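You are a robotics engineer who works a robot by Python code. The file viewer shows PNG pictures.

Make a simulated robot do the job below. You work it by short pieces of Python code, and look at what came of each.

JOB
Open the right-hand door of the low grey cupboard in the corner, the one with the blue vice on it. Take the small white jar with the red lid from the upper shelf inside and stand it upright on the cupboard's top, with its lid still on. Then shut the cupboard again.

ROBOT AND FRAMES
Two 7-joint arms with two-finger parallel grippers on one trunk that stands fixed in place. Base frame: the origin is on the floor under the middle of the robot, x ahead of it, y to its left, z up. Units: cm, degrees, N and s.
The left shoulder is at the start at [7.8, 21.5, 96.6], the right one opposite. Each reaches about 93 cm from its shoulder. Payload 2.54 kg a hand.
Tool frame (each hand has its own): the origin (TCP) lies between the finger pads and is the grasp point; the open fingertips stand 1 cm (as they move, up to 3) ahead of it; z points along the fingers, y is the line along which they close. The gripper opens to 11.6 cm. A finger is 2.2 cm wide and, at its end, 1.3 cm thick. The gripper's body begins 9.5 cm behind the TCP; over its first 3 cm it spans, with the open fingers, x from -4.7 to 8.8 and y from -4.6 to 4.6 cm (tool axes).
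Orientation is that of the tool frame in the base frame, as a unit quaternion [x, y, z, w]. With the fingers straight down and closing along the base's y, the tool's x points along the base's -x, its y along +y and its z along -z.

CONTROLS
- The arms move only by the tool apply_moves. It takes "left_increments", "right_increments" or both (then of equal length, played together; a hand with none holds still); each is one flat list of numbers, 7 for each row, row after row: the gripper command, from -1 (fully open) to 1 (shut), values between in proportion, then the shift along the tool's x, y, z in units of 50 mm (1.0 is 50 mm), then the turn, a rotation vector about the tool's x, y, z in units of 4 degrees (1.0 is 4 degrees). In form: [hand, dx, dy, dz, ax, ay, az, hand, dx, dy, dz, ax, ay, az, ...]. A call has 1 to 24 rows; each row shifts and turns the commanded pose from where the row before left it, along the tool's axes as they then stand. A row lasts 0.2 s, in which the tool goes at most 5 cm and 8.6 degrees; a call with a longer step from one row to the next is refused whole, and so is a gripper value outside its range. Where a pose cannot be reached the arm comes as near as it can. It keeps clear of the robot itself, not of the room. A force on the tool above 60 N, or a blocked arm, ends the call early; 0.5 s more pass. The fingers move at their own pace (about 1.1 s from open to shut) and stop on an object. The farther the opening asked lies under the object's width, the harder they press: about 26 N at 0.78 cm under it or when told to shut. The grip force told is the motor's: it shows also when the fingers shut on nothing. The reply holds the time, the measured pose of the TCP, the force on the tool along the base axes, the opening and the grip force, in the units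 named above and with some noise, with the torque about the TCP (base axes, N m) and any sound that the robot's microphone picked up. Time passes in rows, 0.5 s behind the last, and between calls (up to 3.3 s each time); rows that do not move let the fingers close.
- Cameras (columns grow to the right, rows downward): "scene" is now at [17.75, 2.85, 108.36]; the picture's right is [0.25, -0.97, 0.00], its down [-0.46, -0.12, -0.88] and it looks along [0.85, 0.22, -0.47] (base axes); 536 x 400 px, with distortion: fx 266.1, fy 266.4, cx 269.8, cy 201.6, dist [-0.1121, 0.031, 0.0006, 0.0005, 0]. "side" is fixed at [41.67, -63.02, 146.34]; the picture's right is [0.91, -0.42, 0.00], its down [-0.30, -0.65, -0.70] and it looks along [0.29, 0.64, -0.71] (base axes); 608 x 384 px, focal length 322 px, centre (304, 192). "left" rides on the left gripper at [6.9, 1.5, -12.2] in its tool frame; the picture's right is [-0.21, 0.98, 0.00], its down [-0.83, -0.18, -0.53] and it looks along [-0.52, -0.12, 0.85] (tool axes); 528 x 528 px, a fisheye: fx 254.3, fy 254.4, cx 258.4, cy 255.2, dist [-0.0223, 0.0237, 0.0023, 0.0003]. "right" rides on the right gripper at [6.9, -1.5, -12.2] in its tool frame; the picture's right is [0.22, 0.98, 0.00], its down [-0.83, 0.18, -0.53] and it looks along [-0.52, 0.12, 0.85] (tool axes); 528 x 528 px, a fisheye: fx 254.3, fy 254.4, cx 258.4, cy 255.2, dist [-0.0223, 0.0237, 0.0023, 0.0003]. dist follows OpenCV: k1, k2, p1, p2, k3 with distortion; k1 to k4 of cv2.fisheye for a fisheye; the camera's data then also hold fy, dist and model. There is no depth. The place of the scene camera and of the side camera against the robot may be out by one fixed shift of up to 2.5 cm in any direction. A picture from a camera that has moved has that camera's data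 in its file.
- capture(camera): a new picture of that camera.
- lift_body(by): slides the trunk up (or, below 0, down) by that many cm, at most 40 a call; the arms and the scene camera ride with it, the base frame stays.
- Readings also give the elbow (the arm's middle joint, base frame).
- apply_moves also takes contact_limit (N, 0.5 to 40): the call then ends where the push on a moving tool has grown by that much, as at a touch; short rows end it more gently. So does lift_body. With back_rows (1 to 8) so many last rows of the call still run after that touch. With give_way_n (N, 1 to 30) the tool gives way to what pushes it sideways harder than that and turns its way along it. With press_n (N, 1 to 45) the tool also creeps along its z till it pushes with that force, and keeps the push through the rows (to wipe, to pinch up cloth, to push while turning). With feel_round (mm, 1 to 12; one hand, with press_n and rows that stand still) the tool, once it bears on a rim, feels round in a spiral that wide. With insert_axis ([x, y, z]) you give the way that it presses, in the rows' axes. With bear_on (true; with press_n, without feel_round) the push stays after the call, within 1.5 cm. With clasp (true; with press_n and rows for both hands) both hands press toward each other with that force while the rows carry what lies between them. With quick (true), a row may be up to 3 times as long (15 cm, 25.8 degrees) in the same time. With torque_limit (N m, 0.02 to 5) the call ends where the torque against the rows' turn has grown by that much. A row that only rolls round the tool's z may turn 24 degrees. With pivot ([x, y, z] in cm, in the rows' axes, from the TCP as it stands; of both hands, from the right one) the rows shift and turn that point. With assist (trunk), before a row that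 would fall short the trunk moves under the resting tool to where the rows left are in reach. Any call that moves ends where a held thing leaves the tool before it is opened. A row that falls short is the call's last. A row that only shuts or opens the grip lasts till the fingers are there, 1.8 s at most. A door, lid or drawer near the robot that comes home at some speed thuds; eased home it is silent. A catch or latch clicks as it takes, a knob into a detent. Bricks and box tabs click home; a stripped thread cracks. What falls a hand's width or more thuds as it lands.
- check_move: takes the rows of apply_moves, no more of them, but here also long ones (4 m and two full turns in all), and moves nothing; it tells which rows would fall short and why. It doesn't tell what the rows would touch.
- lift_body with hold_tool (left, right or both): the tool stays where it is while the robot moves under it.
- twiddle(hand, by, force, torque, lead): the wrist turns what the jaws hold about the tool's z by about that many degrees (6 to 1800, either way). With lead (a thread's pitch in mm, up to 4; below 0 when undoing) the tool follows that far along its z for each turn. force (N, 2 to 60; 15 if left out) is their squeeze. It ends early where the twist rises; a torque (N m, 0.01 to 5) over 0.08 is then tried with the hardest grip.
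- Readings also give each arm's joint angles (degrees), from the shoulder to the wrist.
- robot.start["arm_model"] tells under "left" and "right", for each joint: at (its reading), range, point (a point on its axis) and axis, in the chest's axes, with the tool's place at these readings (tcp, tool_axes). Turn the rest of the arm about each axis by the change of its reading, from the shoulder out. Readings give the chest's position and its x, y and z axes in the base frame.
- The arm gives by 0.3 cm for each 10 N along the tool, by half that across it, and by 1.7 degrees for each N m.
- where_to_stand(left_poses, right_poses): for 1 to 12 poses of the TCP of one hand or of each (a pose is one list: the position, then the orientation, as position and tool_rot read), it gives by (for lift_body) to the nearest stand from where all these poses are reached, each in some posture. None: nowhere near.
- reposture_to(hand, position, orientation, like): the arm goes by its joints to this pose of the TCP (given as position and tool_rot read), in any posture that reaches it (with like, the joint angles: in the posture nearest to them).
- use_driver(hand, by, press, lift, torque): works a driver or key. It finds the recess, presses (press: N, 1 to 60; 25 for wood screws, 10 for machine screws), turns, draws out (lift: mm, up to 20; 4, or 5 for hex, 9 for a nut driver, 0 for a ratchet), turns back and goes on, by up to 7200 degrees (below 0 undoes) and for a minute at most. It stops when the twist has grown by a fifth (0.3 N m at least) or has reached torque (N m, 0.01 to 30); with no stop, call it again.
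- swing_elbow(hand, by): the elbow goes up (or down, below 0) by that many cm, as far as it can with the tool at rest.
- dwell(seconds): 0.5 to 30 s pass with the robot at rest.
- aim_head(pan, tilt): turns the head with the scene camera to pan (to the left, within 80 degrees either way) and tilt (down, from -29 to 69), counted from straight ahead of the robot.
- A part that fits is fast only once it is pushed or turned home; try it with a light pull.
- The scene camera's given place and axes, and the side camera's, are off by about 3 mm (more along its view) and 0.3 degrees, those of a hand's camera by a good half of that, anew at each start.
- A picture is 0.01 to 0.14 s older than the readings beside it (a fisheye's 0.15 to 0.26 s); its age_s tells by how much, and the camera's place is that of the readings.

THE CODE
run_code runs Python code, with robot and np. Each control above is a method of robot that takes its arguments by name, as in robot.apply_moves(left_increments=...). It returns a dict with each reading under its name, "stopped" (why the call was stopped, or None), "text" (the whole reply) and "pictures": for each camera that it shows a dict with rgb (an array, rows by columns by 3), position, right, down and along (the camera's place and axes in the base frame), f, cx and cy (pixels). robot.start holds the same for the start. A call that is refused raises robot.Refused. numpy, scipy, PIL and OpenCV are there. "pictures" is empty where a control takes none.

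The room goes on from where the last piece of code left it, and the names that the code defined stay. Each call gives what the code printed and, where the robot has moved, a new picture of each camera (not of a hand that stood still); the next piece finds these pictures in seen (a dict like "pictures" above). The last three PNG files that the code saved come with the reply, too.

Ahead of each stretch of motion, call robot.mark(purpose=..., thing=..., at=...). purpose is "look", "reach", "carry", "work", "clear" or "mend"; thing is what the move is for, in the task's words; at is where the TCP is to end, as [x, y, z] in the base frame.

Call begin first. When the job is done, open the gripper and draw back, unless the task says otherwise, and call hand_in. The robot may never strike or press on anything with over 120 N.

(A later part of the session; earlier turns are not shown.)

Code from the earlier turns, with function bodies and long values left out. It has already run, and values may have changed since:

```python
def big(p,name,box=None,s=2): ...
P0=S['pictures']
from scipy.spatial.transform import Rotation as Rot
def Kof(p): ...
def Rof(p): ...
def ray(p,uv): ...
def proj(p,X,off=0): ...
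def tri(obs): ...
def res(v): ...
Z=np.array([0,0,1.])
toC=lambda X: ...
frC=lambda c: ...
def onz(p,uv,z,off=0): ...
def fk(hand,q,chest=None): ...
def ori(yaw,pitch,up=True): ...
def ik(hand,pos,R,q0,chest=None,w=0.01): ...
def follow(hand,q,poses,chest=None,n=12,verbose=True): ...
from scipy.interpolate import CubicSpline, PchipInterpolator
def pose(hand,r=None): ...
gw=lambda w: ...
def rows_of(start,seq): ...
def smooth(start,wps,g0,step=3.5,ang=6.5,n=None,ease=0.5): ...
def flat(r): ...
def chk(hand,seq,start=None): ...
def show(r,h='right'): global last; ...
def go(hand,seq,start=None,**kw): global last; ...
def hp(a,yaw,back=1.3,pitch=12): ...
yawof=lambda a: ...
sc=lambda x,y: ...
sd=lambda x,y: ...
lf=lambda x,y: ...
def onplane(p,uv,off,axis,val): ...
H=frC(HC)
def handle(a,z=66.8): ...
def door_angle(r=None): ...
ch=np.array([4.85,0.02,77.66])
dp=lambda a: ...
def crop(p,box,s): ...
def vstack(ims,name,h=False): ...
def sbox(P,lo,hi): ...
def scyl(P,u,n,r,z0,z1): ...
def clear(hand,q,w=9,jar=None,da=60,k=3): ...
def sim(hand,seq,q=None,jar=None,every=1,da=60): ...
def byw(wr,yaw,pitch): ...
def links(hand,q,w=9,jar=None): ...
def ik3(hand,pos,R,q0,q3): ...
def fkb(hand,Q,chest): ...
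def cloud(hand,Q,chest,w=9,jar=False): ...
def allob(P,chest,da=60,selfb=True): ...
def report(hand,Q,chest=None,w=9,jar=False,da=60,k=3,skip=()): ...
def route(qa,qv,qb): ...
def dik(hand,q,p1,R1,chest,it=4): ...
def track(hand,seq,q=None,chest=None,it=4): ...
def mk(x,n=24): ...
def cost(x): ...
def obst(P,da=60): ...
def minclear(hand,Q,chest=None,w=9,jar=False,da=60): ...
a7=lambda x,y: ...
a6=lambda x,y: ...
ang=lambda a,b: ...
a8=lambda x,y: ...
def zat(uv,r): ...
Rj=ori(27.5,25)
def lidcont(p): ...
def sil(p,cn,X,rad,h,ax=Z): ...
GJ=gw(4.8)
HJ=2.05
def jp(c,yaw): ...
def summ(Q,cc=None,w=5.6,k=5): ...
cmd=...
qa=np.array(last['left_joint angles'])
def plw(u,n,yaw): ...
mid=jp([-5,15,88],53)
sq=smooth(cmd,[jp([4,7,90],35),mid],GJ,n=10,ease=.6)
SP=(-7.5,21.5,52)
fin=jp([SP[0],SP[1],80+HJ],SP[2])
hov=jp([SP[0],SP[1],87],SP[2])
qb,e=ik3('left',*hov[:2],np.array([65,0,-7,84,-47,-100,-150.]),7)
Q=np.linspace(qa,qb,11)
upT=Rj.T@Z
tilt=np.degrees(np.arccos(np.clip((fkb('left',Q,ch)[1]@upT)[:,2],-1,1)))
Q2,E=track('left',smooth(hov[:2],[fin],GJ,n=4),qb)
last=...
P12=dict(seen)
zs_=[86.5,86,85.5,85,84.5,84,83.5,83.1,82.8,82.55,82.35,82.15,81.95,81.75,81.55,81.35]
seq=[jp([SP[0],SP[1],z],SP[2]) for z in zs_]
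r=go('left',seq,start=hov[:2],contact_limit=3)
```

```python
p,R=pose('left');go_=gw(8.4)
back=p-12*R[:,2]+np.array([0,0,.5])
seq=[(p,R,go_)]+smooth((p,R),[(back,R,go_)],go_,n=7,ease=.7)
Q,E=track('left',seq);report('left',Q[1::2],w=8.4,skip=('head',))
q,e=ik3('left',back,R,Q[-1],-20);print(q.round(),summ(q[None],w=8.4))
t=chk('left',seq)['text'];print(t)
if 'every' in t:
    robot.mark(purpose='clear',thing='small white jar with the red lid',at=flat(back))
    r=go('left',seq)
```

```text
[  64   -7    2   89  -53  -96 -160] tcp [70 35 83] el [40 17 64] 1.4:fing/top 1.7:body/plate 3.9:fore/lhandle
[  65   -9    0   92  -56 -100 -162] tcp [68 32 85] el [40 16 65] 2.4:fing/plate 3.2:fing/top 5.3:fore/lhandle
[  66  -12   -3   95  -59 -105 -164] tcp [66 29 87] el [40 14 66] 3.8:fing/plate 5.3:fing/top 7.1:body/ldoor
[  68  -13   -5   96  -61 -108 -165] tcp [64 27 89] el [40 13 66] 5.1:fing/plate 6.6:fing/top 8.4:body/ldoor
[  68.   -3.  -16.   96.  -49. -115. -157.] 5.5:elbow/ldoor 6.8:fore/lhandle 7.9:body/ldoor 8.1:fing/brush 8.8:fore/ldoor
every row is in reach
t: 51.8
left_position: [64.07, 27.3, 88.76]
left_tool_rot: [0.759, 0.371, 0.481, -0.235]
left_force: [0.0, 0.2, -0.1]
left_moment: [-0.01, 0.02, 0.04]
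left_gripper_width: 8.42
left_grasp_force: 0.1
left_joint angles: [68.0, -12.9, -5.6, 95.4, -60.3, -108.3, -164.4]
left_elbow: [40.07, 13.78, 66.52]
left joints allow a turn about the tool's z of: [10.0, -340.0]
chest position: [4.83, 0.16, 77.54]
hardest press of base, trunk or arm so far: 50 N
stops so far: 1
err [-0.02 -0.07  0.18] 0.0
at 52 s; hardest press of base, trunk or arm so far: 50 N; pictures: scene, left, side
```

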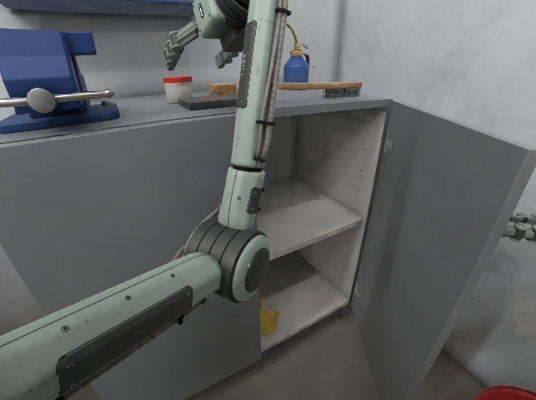

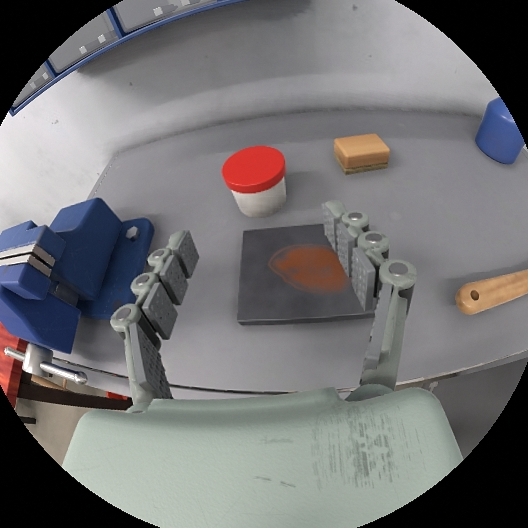

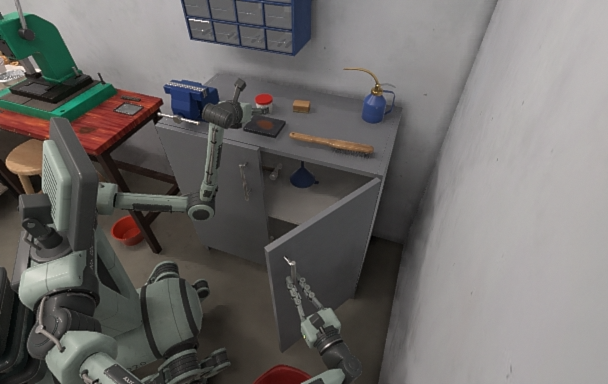

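```python
print(door_angle())
qR=np.array(last['right_joint angles']);LP,Lr,_,_,_,_=cloud('left',np.array(last['left_joint angles']),ch,8.4)
for prof in ([52,72,87,93.5],[60,77,89,93.5],[66,81,91,93.5]):
    yw=PchipInterpolator([0,20,40,60.2],prof)
    A=np.linspace(60,0,21)[1:];seq=[(*hp(a,float(yw(a)),pitch=0),1) for a in A]
    seq.append((seq[-1][0]-9*seq[-1][1][:,2],seq[-1][1],0))
    Q,E=track('right',seq,qR);P,r_,nm,p,R,pp=cloud('right',Q,ch,1.2)
    dl=(np.linalg.norm(P[:,:,None]-LP[0][None,None],axis=3)-r_[None,:,None]-Lr[None,None]).min()
    print(prof,'elbow n min',toC(pp[:,3])[:,1].min().round(1),'left arm',round(dl,1),Q[-2].round(),E.max().round(2),chk('right',seq)['text'])
```

```text
(np.float64(60.160365683115174), np.float64(-0.24799124057898325), np.float64(93.15192493066816))
[52, 72, 87, 93.5] elbow n min -72.4 left arm 8.6 [  92.   35. -110.  111.  -41.  -30.  -51.] 1.11 every row is in reach
[60, 77, 89, 93.5] elbow n min -71.9 left arm 10.3 [  50.   33.  -58.  106. -120.   15.   -0.] 0.13 every row is in reach
[66, 81, 91, 93.5] elbow n min -71.5 left arm 11.4 [  79.   39.  -94.  102. -111.   -9.   10.] 0.0 every row is in reach
at 52 s; hardest press of base, trunk or arm so far: 50 N; pictures: scene, side
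```

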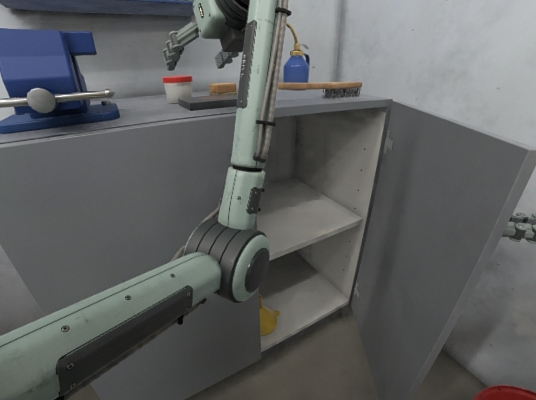

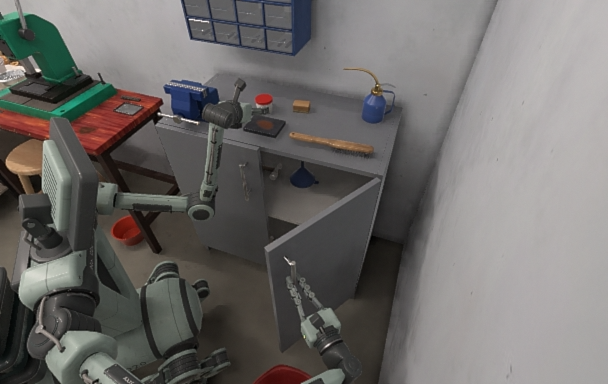

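```python
yw=PchipInterpolator([-2,20,40,60.2],[66,82,91,93.3])
def cp(a):
    p,R=hp(a,float(yw(a)),pitch=0);v=handle(a)-H;v[2]=0;return p-v/np.linalg.norm(v)*.3*np.clip(a/42,0,1),R
s=np.linspace(0,1,19)[1:];A=60.1-(60.1-3)*(.25*s+.75*(3*s**2-2*s**3))
seq=[(*cp(a),1) for a in A];p,R=pose('right');st=(p-[.08,.03,0],R)
t=chk('right',seq,start=st)['text'];print(t)
if 'every' in t:
    robot.mark(purpose='work',thing='right-hand door of the cupboard',at=flat(cp(0)[0]))
    r=go('right',seq,start=st,give_way_n=12);print(door_angle())
```

```text
every row is in reach
t: 55.8
right_position: [60.63, 7.77, 66.69]
right_tool_rot: [0.581, 0.406, 0.578, -0.405]
right_force: [0.6, 1.8, -0.3]
right_moment: [-0.16, -0.07, -0.08]
right_gripper_width: 1.16
right_grasp_force: 25.8
right_joint angles: [87.8, 40.0, -104.7, 101.7, -121.4, -16.9, 25.4]
right_elbow: [35.75, -42.63, 76.01]
right joints allow a turn about the tool's z of: [160.0, -230.0]
chest position: [4.83, 0.17, 77.55]
hardest press of base, trunk or arm so far: 50 N
stops so far: 1
err [-0.05  0.11 -0.11] 0.4
(np.float64(2.9045351568294677), np.float64(0.07438463308263721), np.float64(69.96428739619442))
at 56 s; hardest press of base, trunk or arm so far: 50 N; pictures: scene, right, side
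```

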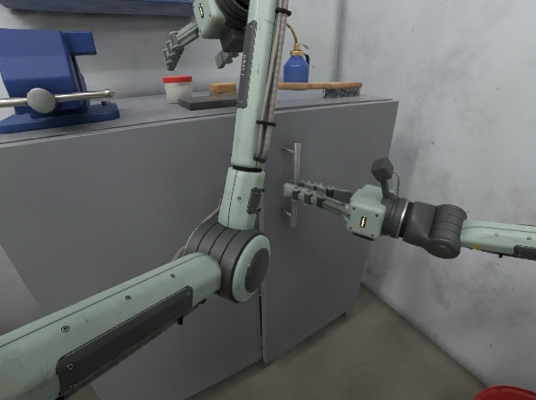

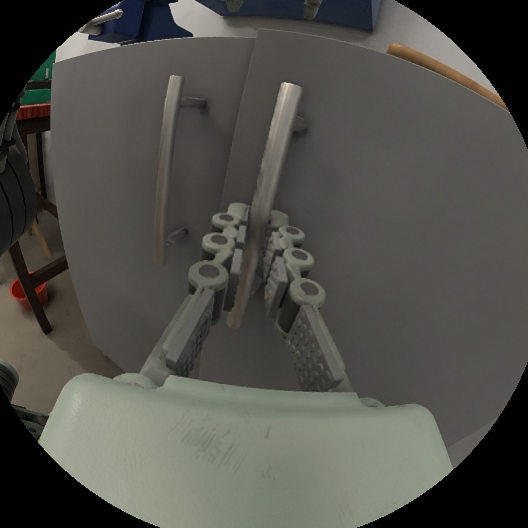

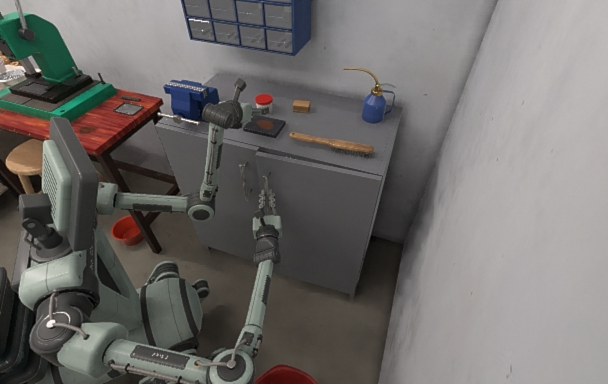

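```python
R0=cp(3)[1]
seq=[(handle(a)-1.3*R0[:,2],R0,1) for a in (2.3,1.6,1.0,.6,.25,-.1,-.4,-.7,-1.0,-1.3)]
robot.mark(purpose='work',thing='right-hand door of the cupboard',at=flat(cp(0)[0]))
r=go('right',seq,start=cp(3),contact_limit=9);print(door_angle())
Ps=robot.capture(camera='side')['pictures']['side']
vstack([crop(P0['side'],(225,130,325,190),10),crop(Ps,(225,130,325,190),10)],'a.png')
```

```text
t: 58.5
right_position: [61.9, 9.27, 66.65]
right_tool_rot: [0.579, 0.408, 0.577, -0.408]
right_force: [-0.3, 0.1, 0.7]
right_moment: [-0.03, 0.01, 0.09]
right_gripper_width: 1.16
right_grasp_force: 25.4
right_joint angles: [88.5, 36.6, -105.5, 98.1, -121.6, -18.0, 26.8]
right_elbow: [36.89, -40.78, 76.56]
right joints allow a turn about the tool's z of: [150.0, -230.0]
chest position: [4.83, 0.16, 77.55]
heard: click
hardest press of base, trunk or arm so far: 50 N
stops so far: 1
stopped in row 10 (right hand): the force on the tool changed by as much as was asked; the commanded pose now lies on the row's line, as far along as the tool got
err [-0.4  -0.44 -0.15] 0.3
(np.float64(-0.32104022604792704), np.float64(0.018387674649162022), np.float64(70.43529379366429))
at 58 s; hardest press of base, trunk or arm so far: 50 N; pictures: scene, right, side, a.png
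```

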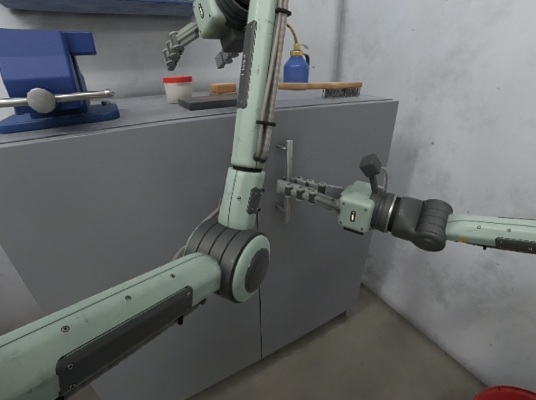

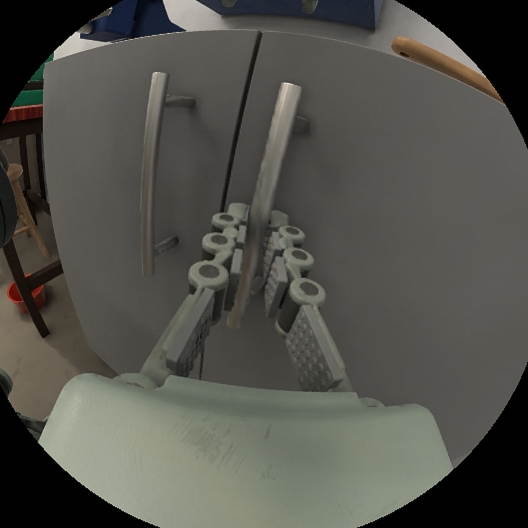

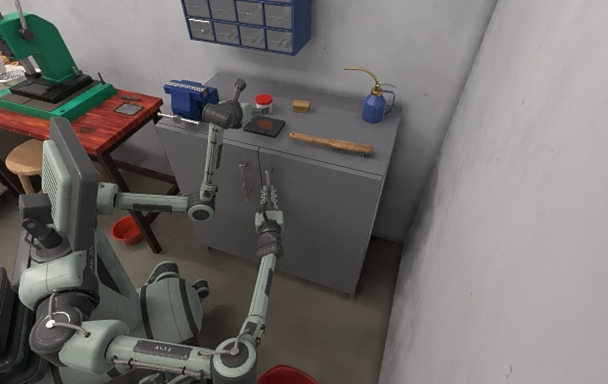

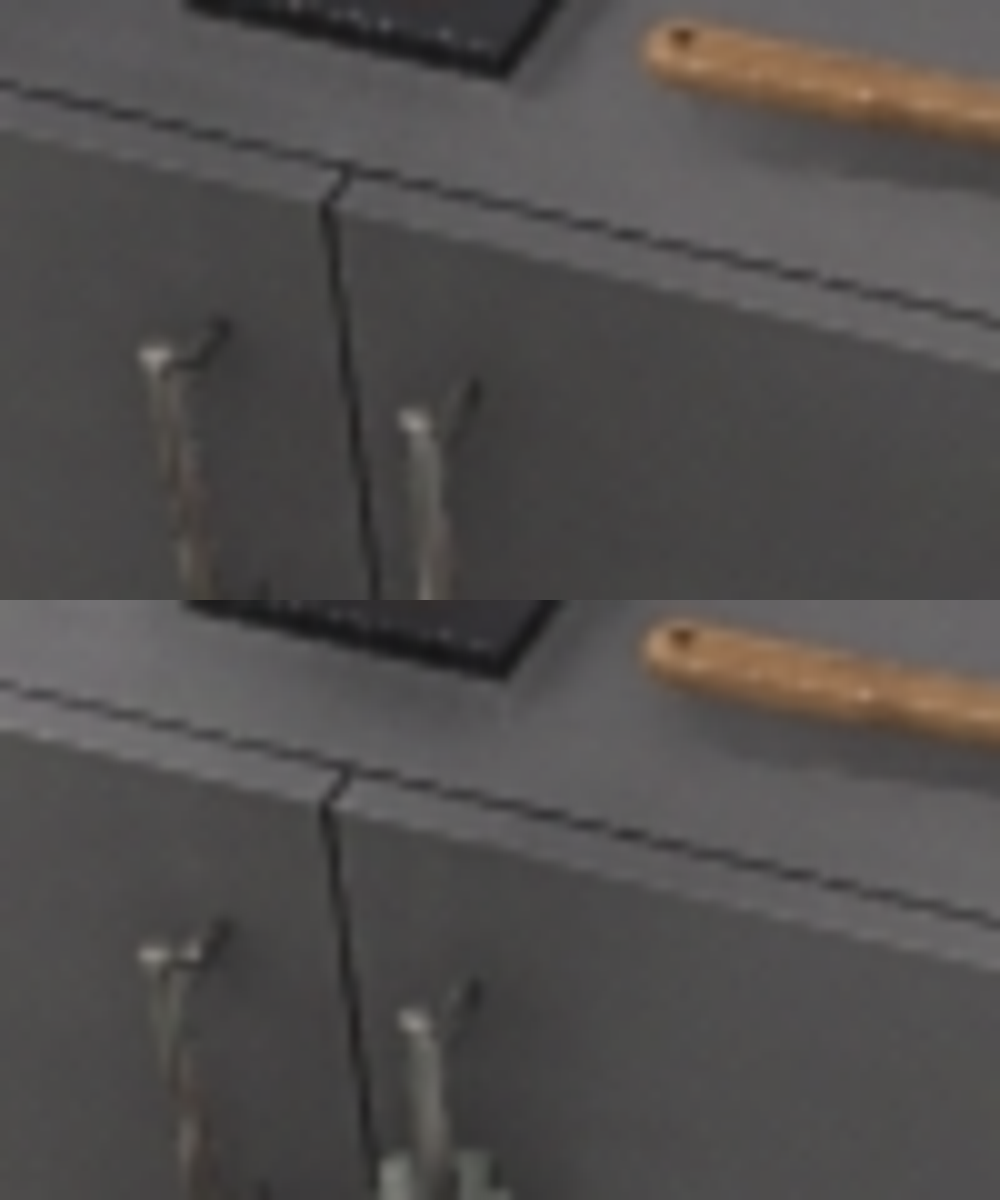

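```python
p,R=pose('right');back=p-12*R[:,2]
seq=[(p,R,gw(3.4))]+smooth((p,R),[(p-4*R[:,2],R,gw(3.8)),(back,R,gw(8.4))],gw(3.4),n=7,ease=.7)
Q,E=track('right',seq);el=toC(fkb('right',Q,ch)[2][:,3]);print(el[:,1].min())
t=chk('right',seq)['text'];print(t)
if 'every' in t and el[:,1].min()>-73:
    robot.mark(purpose='clear',thing='handle of the right-hand door',at=flat(back))
    r=go('right',seq)
    Ps=robot.capture(camera='side')['pictures']['side']
    vstack([crop(P0['side'],(160,55,420,215),5),crop(Ps,(160,55,420,215),5)],'a.png')
    big(robot.capture(camera='left')['pictures']['left'],'b.png',s=1)
```

```text
-68.19787272827489
every row is in reach
t: 61.1
right_position: [58.11, -1.87, 66.66]
right_tool_rot: [0.578, 0.407, 0.578, -0.407]
right_force: [0.7, 0.4, 0.2]
right_moment: [-0.05, -0.04, -0.02]
right_gripper_width: 8.4
right_grasp_force: 0.2
right_joint angles: [96.9, 53.3, -117.1, 108.0, -130.6, -26.8, 34.7]
right_elbow: [30.14, -48.8, 79.25]
right joints allow a turn about the tool's z of: [150.0, -230.0]
chest position: [4.83, 0.16, 77.54]
hardest press of base, trunk or arm so far: 50 N
stops so far: 1
err [ 0.23  0.17 -0.02] 0.2
at 61 s; hardest press of base, trunk or arm so far: 50 N; pictures: scene, right, side, a.png, b.png
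```

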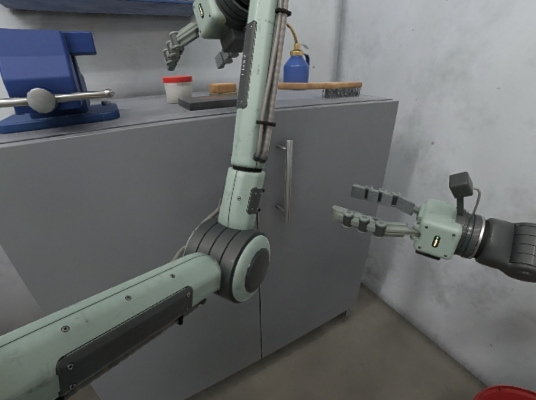

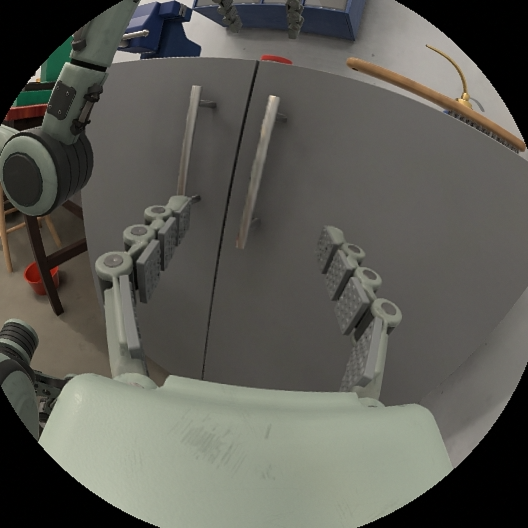

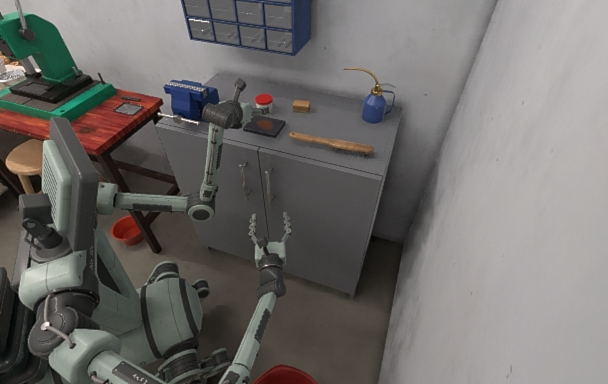

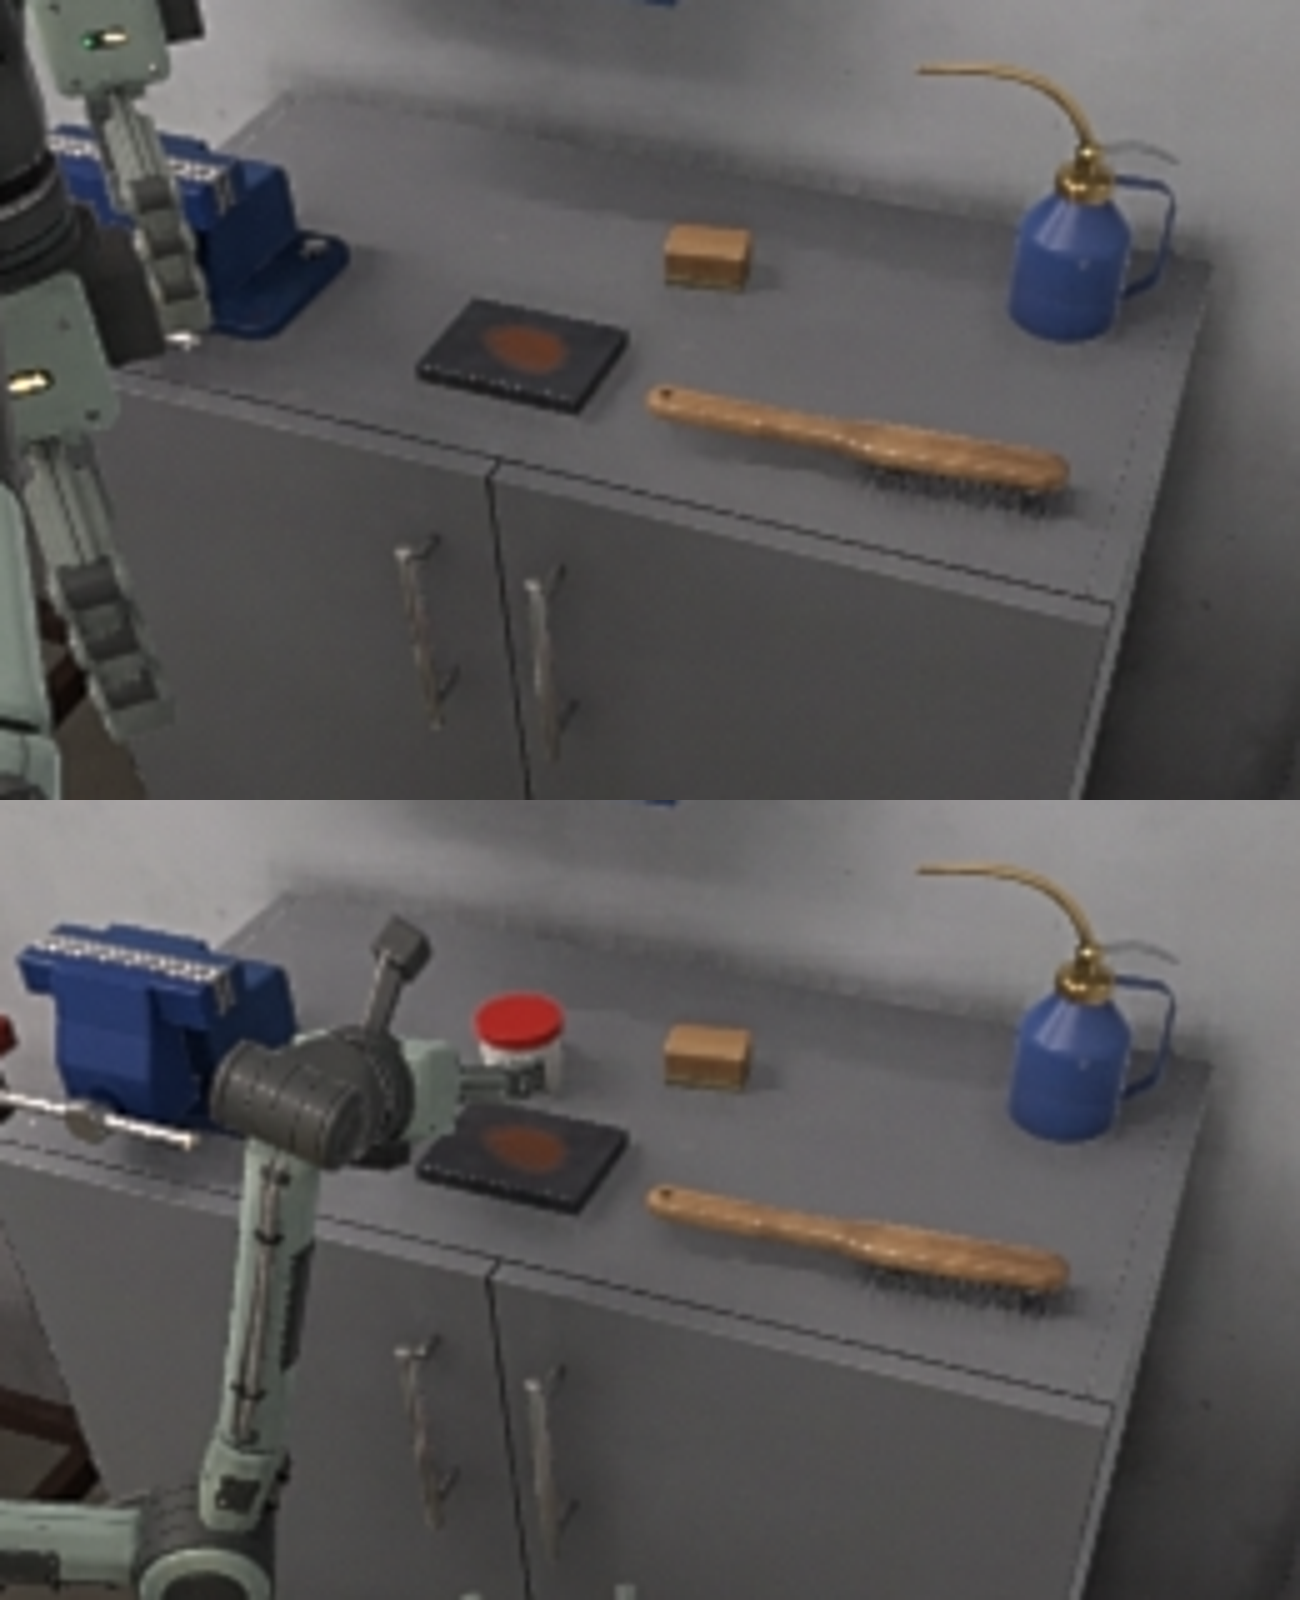

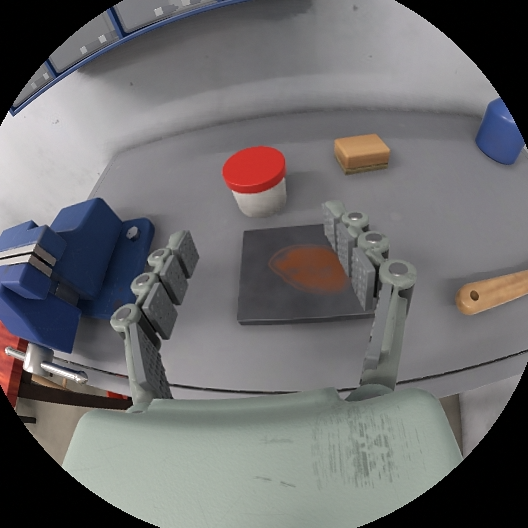

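Request:
hand_in()

```text
Handed in.
```

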